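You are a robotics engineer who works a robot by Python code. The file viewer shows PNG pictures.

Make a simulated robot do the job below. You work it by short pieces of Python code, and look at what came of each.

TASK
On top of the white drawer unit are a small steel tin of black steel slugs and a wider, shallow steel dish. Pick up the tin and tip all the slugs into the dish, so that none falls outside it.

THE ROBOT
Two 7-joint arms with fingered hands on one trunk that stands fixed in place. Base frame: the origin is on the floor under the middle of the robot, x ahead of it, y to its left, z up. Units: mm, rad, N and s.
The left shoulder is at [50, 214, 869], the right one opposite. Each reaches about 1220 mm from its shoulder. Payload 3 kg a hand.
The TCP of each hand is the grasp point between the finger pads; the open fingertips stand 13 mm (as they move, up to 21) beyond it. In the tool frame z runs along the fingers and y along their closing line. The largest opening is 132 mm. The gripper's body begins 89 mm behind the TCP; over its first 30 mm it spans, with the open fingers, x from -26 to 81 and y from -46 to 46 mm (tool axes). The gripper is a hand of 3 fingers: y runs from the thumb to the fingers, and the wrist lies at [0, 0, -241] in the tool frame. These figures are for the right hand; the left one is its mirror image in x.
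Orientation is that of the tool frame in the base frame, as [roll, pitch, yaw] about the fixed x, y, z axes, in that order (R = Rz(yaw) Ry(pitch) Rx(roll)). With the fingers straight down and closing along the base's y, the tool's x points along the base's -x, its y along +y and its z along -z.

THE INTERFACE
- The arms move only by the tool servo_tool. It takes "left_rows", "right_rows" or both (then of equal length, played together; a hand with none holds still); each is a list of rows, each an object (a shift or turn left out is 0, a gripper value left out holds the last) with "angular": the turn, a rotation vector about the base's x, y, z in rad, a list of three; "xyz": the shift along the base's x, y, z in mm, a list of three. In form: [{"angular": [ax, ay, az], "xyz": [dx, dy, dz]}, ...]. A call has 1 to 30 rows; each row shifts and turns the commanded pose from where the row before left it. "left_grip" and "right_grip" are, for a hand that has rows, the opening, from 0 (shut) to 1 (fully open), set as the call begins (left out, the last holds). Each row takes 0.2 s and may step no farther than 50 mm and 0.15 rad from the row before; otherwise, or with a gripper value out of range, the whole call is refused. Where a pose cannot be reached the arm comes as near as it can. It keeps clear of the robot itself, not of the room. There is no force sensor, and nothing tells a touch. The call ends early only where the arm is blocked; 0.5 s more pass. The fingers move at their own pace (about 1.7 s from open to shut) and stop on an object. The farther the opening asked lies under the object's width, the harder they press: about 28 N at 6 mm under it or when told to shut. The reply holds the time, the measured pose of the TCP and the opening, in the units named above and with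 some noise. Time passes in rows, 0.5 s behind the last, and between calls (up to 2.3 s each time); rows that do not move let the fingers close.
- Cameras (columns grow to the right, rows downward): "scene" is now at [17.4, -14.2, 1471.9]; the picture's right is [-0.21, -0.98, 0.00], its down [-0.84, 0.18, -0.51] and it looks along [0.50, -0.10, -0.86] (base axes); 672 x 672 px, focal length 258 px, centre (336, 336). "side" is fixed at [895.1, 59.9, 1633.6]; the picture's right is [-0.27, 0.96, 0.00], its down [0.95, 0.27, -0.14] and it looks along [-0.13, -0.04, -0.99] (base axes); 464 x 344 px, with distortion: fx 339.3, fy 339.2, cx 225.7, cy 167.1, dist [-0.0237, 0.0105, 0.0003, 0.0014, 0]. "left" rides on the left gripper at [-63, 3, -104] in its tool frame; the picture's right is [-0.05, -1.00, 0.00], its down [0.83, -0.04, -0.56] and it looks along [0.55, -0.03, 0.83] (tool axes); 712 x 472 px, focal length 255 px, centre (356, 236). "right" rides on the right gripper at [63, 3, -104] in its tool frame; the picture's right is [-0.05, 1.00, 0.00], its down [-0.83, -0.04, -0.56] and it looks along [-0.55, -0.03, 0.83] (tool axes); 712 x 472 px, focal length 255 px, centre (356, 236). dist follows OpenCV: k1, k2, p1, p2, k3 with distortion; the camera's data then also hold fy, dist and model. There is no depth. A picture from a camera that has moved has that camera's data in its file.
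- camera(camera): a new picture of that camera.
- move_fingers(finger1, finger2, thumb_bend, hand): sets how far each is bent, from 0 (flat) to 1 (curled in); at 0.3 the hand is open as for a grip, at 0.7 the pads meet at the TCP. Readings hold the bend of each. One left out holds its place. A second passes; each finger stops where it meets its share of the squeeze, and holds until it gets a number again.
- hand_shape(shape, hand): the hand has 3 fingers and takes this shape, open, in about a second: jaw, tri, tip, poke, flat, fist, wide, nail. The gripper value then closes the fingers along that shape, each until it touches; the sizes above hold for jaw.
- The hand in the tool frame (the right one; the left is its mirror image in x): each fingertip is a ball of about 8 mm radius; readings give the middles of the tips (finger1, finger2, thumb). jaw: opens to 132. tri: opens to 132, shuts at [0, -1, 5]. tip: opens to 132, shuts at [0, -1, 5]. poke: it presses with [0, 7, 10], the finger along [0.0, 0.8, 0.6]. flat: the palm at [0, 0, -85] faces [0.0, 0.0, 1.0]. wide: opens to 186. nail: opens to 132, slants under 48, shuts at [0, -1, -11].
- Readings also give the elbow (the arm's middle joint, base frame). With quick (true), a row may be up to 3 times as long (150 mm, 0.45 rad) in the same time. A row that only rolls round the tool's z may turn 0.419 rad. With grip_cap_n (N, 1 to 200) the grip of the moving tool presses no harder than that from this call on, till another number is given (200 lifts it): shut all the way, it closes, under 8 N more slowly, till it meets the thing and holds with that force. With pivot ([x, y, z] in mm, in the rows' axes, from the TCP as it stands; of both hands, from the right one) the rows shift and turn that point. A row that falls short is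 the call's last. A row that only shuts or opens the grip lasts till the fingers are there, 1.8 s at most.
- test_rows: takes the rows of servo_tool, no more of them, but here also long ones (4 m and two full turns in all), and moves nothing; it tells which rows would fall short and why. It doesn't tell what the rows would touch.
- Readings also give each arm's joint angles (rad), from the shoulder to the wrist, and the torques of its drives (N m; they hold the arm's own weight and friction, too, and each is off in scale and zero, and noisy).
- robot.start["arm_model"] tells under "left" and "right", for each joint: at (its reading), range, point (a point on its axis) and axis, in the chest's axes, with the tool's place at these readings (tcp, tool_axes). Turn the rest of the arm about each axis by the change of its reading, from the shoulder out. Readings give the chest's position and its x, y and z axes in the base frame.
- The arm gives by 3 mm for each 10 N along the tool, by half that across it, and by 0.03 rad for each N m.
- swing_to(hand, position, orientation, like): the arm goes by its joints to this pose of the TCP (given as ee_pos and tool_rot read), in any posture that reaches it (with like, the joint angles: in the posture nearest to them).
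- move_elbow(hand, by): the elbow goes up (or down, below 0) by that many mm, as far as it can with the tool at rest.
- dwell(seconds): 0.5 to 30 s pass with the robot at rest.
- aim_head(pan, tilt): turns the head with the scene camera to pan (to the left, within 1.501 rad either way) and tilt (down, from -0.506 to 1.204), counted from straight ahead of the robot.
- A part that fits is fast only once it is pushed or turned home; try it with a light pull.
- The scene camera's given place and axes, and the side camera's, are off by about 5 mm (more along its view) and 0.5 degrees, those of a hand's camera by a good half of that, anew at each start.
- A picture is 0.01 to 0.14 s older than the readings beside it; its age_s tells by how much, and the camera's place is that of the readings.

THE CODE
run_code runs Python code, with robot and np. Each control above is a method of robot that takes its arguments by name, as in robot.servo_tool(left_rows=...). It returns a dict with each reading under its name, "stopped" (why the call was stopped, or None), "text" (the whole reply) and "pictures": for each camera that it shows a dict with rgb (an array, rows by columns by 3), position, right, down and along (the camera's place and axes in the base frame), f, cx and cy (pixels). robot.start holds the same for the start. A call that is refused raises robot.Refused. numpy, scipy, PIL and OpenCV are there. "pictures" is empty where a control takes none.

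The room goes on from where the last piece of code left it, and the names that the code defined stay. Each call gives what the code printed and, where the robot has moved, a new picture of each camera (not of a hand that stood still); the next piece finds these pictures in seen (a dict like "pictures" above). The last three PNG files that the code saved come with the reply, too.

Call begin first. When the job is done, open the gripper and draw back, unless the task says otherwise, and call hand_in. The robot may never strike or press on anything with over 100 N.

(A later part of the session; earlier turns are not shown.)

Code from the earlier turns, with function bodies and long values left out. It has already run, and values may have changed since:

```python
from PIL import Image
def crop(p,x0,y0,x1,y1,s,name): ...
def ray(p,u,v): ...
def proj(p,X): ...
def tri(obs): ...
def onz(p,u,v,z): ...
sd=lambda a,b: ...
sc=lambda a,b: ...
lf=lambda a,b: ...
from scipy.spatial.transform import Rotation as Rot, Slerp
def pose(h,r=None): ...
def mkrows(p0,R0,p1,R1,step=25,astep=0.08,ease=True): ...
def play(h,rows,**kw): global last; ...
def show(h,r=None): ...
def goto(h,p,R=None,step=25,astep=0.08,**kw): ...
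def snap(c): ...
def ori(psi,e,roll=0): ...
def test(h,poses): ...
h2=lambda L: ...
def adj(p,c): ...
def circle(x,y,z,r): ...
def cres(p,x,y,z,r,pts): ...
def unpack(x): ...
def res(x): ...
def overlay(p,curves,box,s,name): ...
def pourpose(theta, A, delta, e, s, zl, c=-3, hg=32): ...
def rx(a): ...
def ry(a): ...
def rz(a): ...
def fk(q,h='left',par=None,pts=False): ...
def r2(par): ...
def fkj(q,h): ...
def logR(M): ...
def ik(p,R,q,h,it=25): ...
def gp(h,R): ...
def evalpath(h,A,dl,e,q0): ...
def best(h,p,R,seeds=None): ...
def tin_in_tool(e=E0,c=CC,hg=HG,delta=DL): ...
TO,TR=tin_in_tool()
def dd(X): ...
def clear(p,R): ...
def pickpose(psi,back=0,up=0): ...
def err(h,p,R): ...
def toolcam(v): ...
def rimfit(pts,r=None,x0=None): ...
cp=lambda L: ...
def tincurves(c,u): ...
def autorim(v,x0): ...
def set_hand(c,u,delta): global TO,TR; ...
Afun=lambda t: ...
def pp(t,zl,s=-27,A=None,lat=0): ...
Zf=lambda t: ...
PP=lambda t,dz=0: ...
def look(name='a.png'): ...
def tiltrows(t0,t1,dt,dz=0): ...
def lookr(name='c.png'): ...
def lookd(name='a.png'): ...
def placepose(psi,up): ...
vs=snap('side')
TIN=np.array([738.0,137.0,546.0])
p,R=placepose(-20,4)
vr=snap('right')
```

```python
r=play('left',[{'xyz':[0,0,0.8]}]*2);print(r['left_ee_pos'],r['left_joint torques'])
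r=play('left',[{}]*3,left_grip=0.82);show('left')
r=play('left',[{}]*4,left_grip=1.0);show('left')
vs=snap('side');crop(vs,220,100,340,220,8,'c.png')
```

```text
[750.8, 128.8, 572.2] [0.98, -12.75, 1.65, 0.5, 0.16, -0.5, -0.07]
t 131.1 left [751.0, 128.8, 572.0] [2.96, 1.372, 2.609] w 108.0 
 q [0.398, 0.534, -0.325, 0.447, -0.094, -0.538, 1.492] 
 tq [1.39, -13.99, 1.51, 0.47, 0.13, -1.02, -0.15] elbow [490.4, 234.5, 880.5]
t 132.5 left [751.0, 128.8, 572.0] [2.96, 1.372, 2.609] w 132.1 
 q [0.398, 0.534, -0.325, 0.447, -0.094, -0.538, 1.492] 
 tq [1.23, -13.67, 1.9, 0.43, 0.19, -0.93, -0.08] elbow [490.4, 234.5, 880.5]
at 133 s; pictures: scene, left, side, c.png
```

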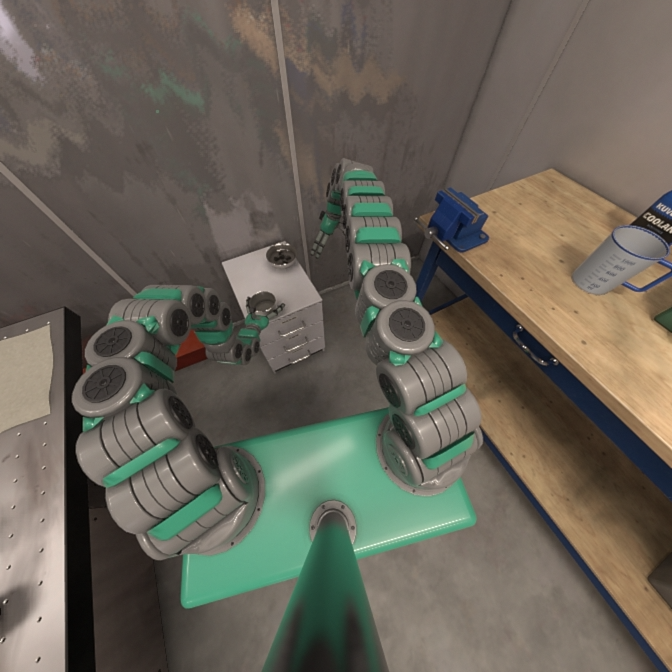

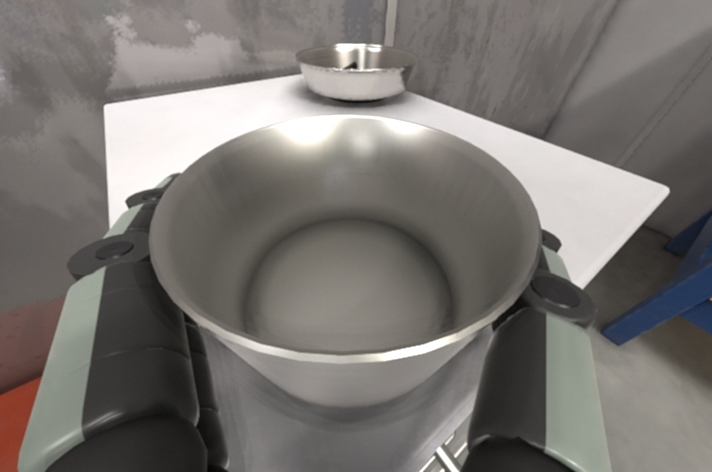

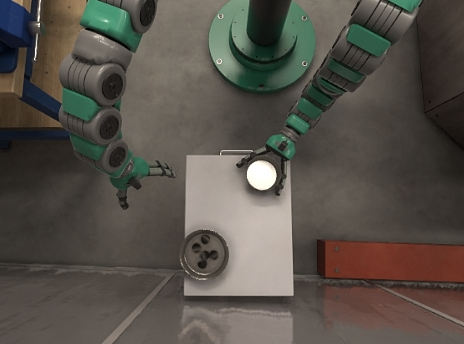

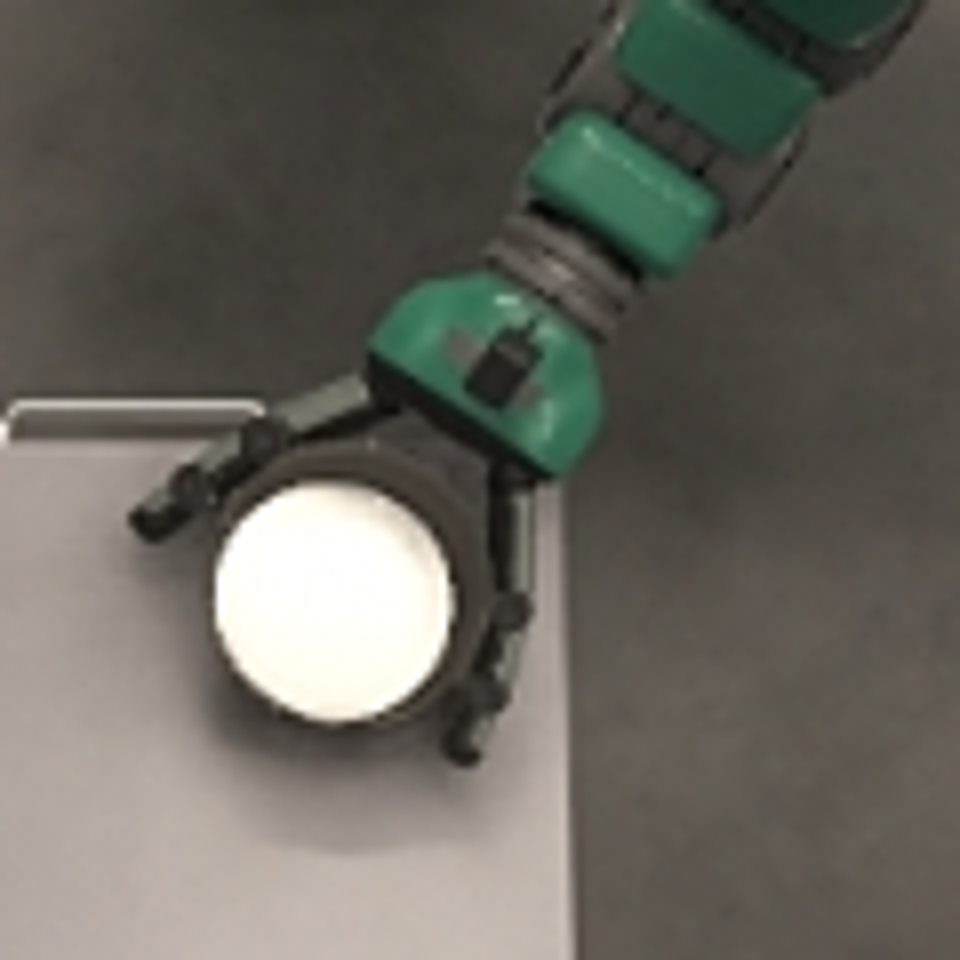

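```python
p0,R0=pose('left');zt_=R0.apply([0,0,1]);yt=R0.apply([0,1,0])
goto('left',p0-25*zt_+3*yt,R0,step=5)
goto('left',p0-85*zt_+3*yt+[0,0,10],R0,step=12)
p1_,_=pose('left');goto('left',p1_+[0,0,110],ori(-20,25),step=20)
goto('left',[985,55,740],ori(-10,45))
v=snap('left');crop(v,260,110,470,320,5,'a.png')
goto('left',[720,330,880],ori(-5,60))
goto('right',[680,-220,900],ori(15,88))
robot.dwell(seconds=2)
vs=snap('side');crop(vs,160,130,320,310,6,'b.png')
```

```text
t 134.5 left [728.7, 140.0, 578.2] [2.96, 1.372, 2.609] w 132.1 
 q [0.4, 0.525, -0.326, 0.473, -0.098, -0.565, 1.499] 
 tq [1.6, -13.63, 1.44, 0.07, 0.06, -0.9, -0.13] elbow [485.1, 238.7, 882.8]
t 136.4 left [673.6, 158.4, 599.1] [2.963, 1.369, 2.608] w 132.1 
 q [0.377, 0.501, -0.346, 0.541, -0.051, -0.639, 1.552] 
 tq [1.82, -12.91, 2.35, 1.24, 0.17, -0.92, -0.12] elbow [464.0, 229.7, 900.2]
t 138.5 left [672.6, 159.9, 707.5] [-3.138, 1.136, 2.799] w 132.1 
 q [0.129, 0.335, -0.241, 0.627, -0.161, -0.527, 1.773] 
 tq [0.5, -14.32, 3.38, 0.46, 0.62, -0.91, -0.16] elbow [458.7, 185.6, 1069.4]
t 142.0 left [942.7, 68.4, 736.3] [-3.138, 0.829, 2.952] w 132.1 
 q [-0.089, 0.412, -0.051, 0.278, -0.766, -0.014, 2.358] 
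 tq [1.63, -19.91, 2.1, -1.76, 0.29, -0.57, -0.07] elbow [559.2, 136.0, 1104.6]
t 144.2 left [838.6, 189.9, 803.4] [-3.134, 0.693, 3.001] w 132.1 
 q [0.017, 0.29, -0.005, 0.396, -1.513, -0.035, 2.974] 
 tq [1.77, -17.49, 2.58, -1.97, 0.31, -0.11, -0.11] elbow [504.7, 216.2, 1218.0]
t 147.3 right [681.0, -223.3, 899.1] [3.138, 0.035, -2.882] w 132.1 
 q [-0.129, 0.229, 0.131, 0.318, -0.208, 0.38, -1.789] 
 tq [1.39, -22.44, -0.93, -2.11, 0.01, -0.17, 0.13] elbow [459.2, -236.0, 1318.4]
at 149 s; pictures: scene, right, left, side, a.png, b.png
```

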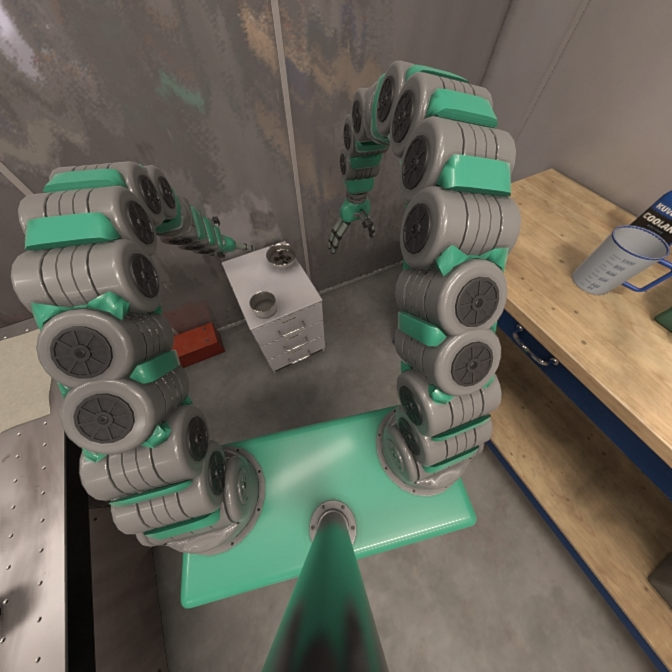

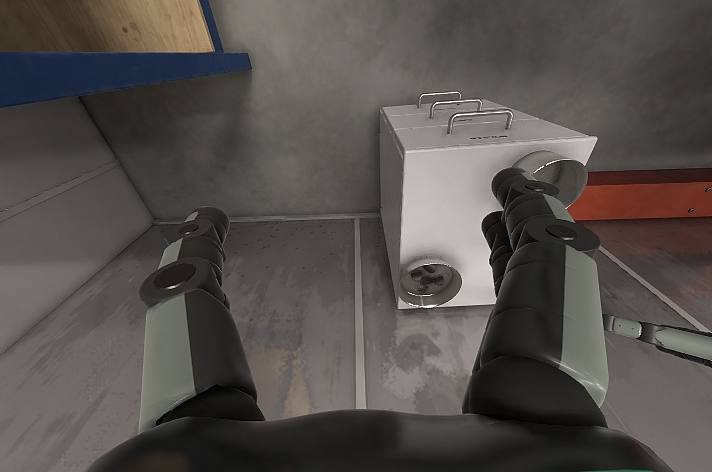

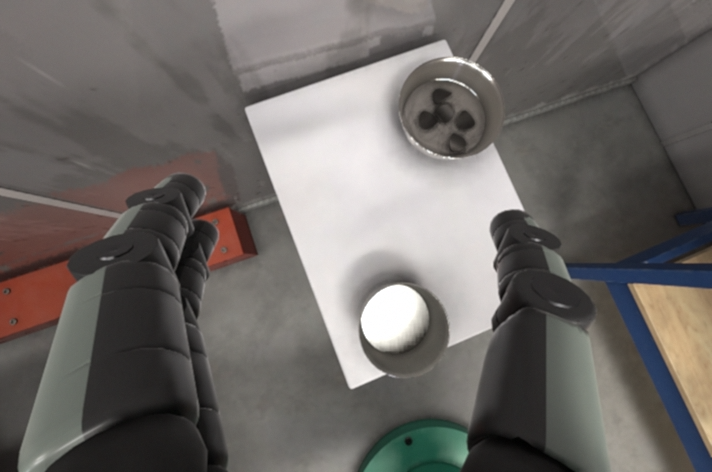

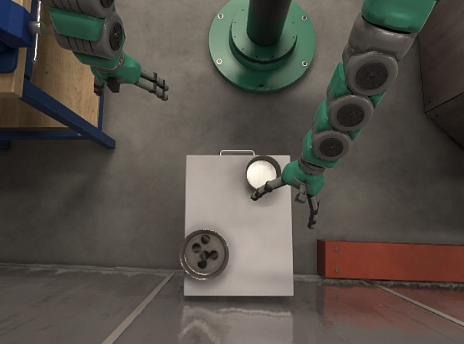

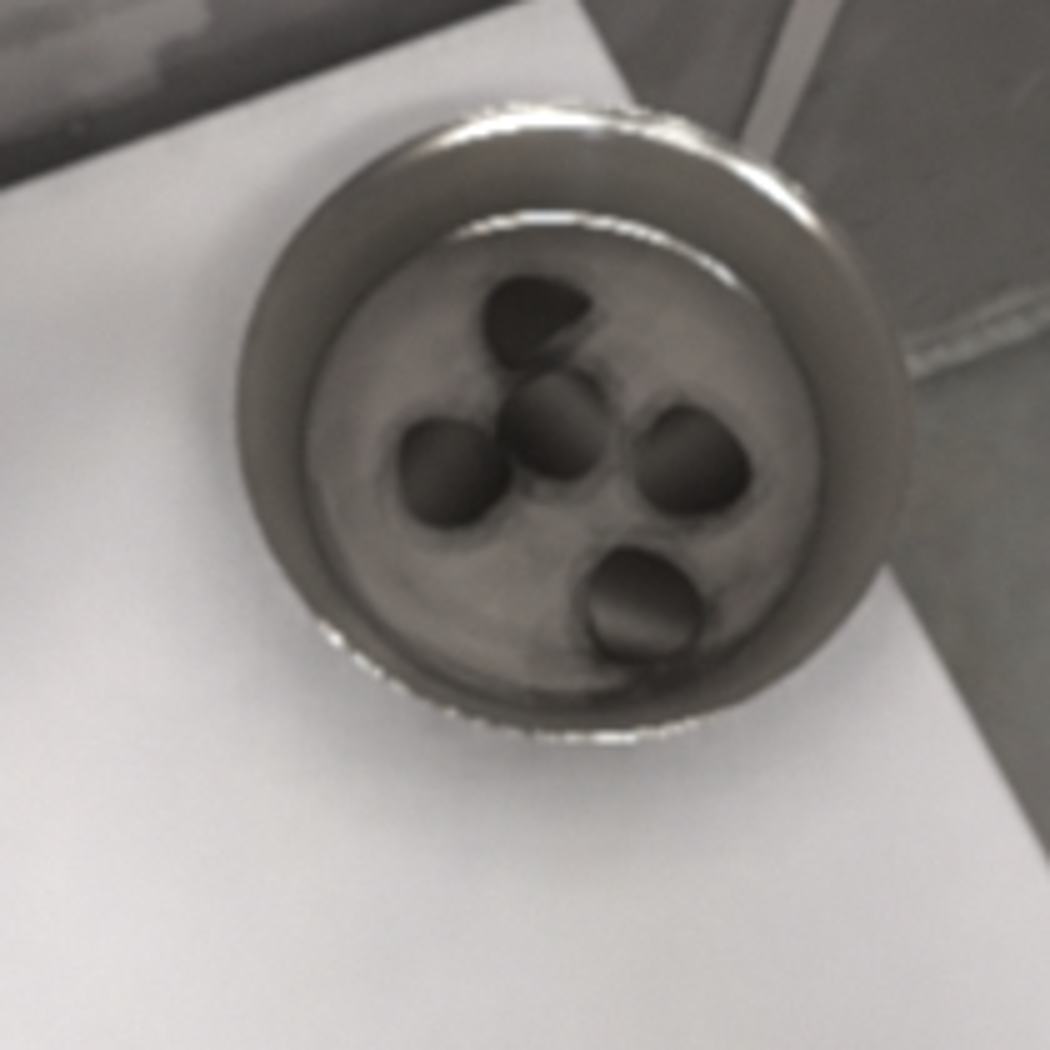

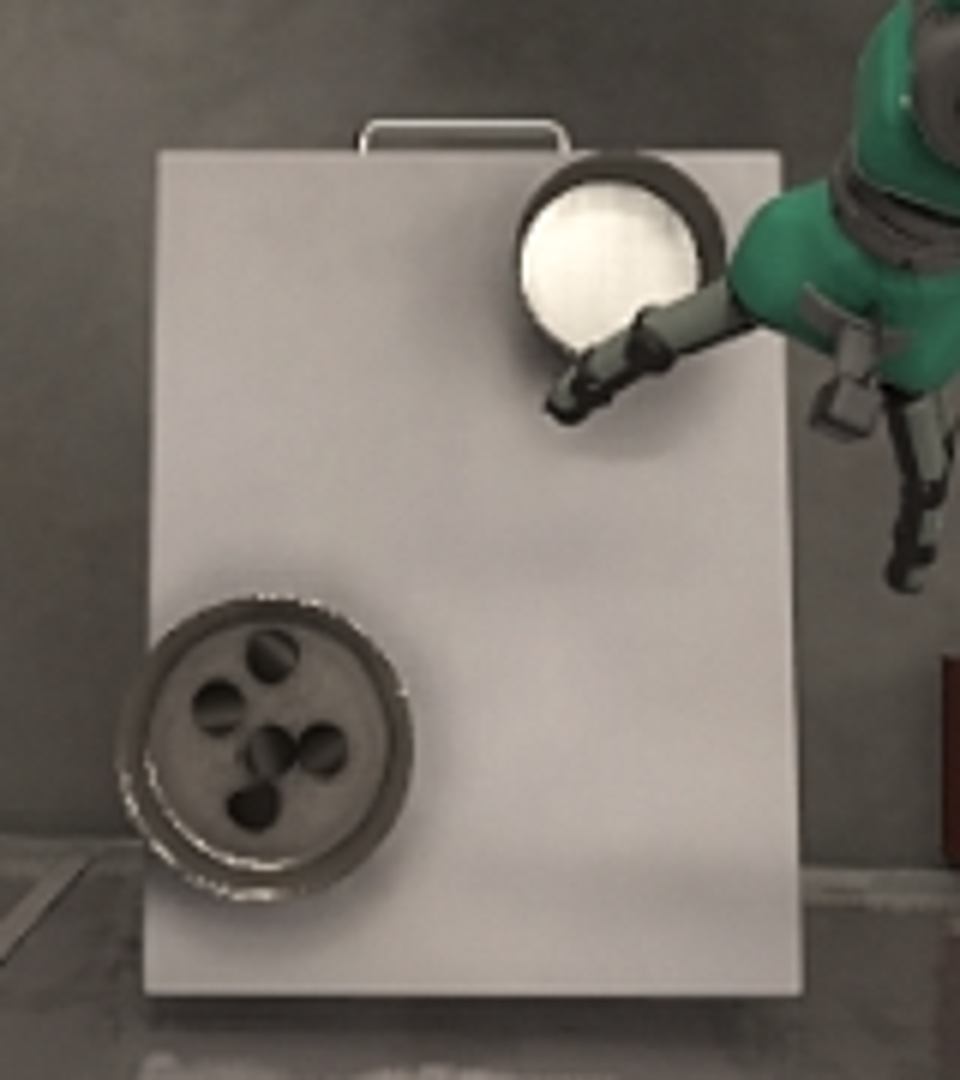

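Request:
hand_in()

```text
Handed in.
```

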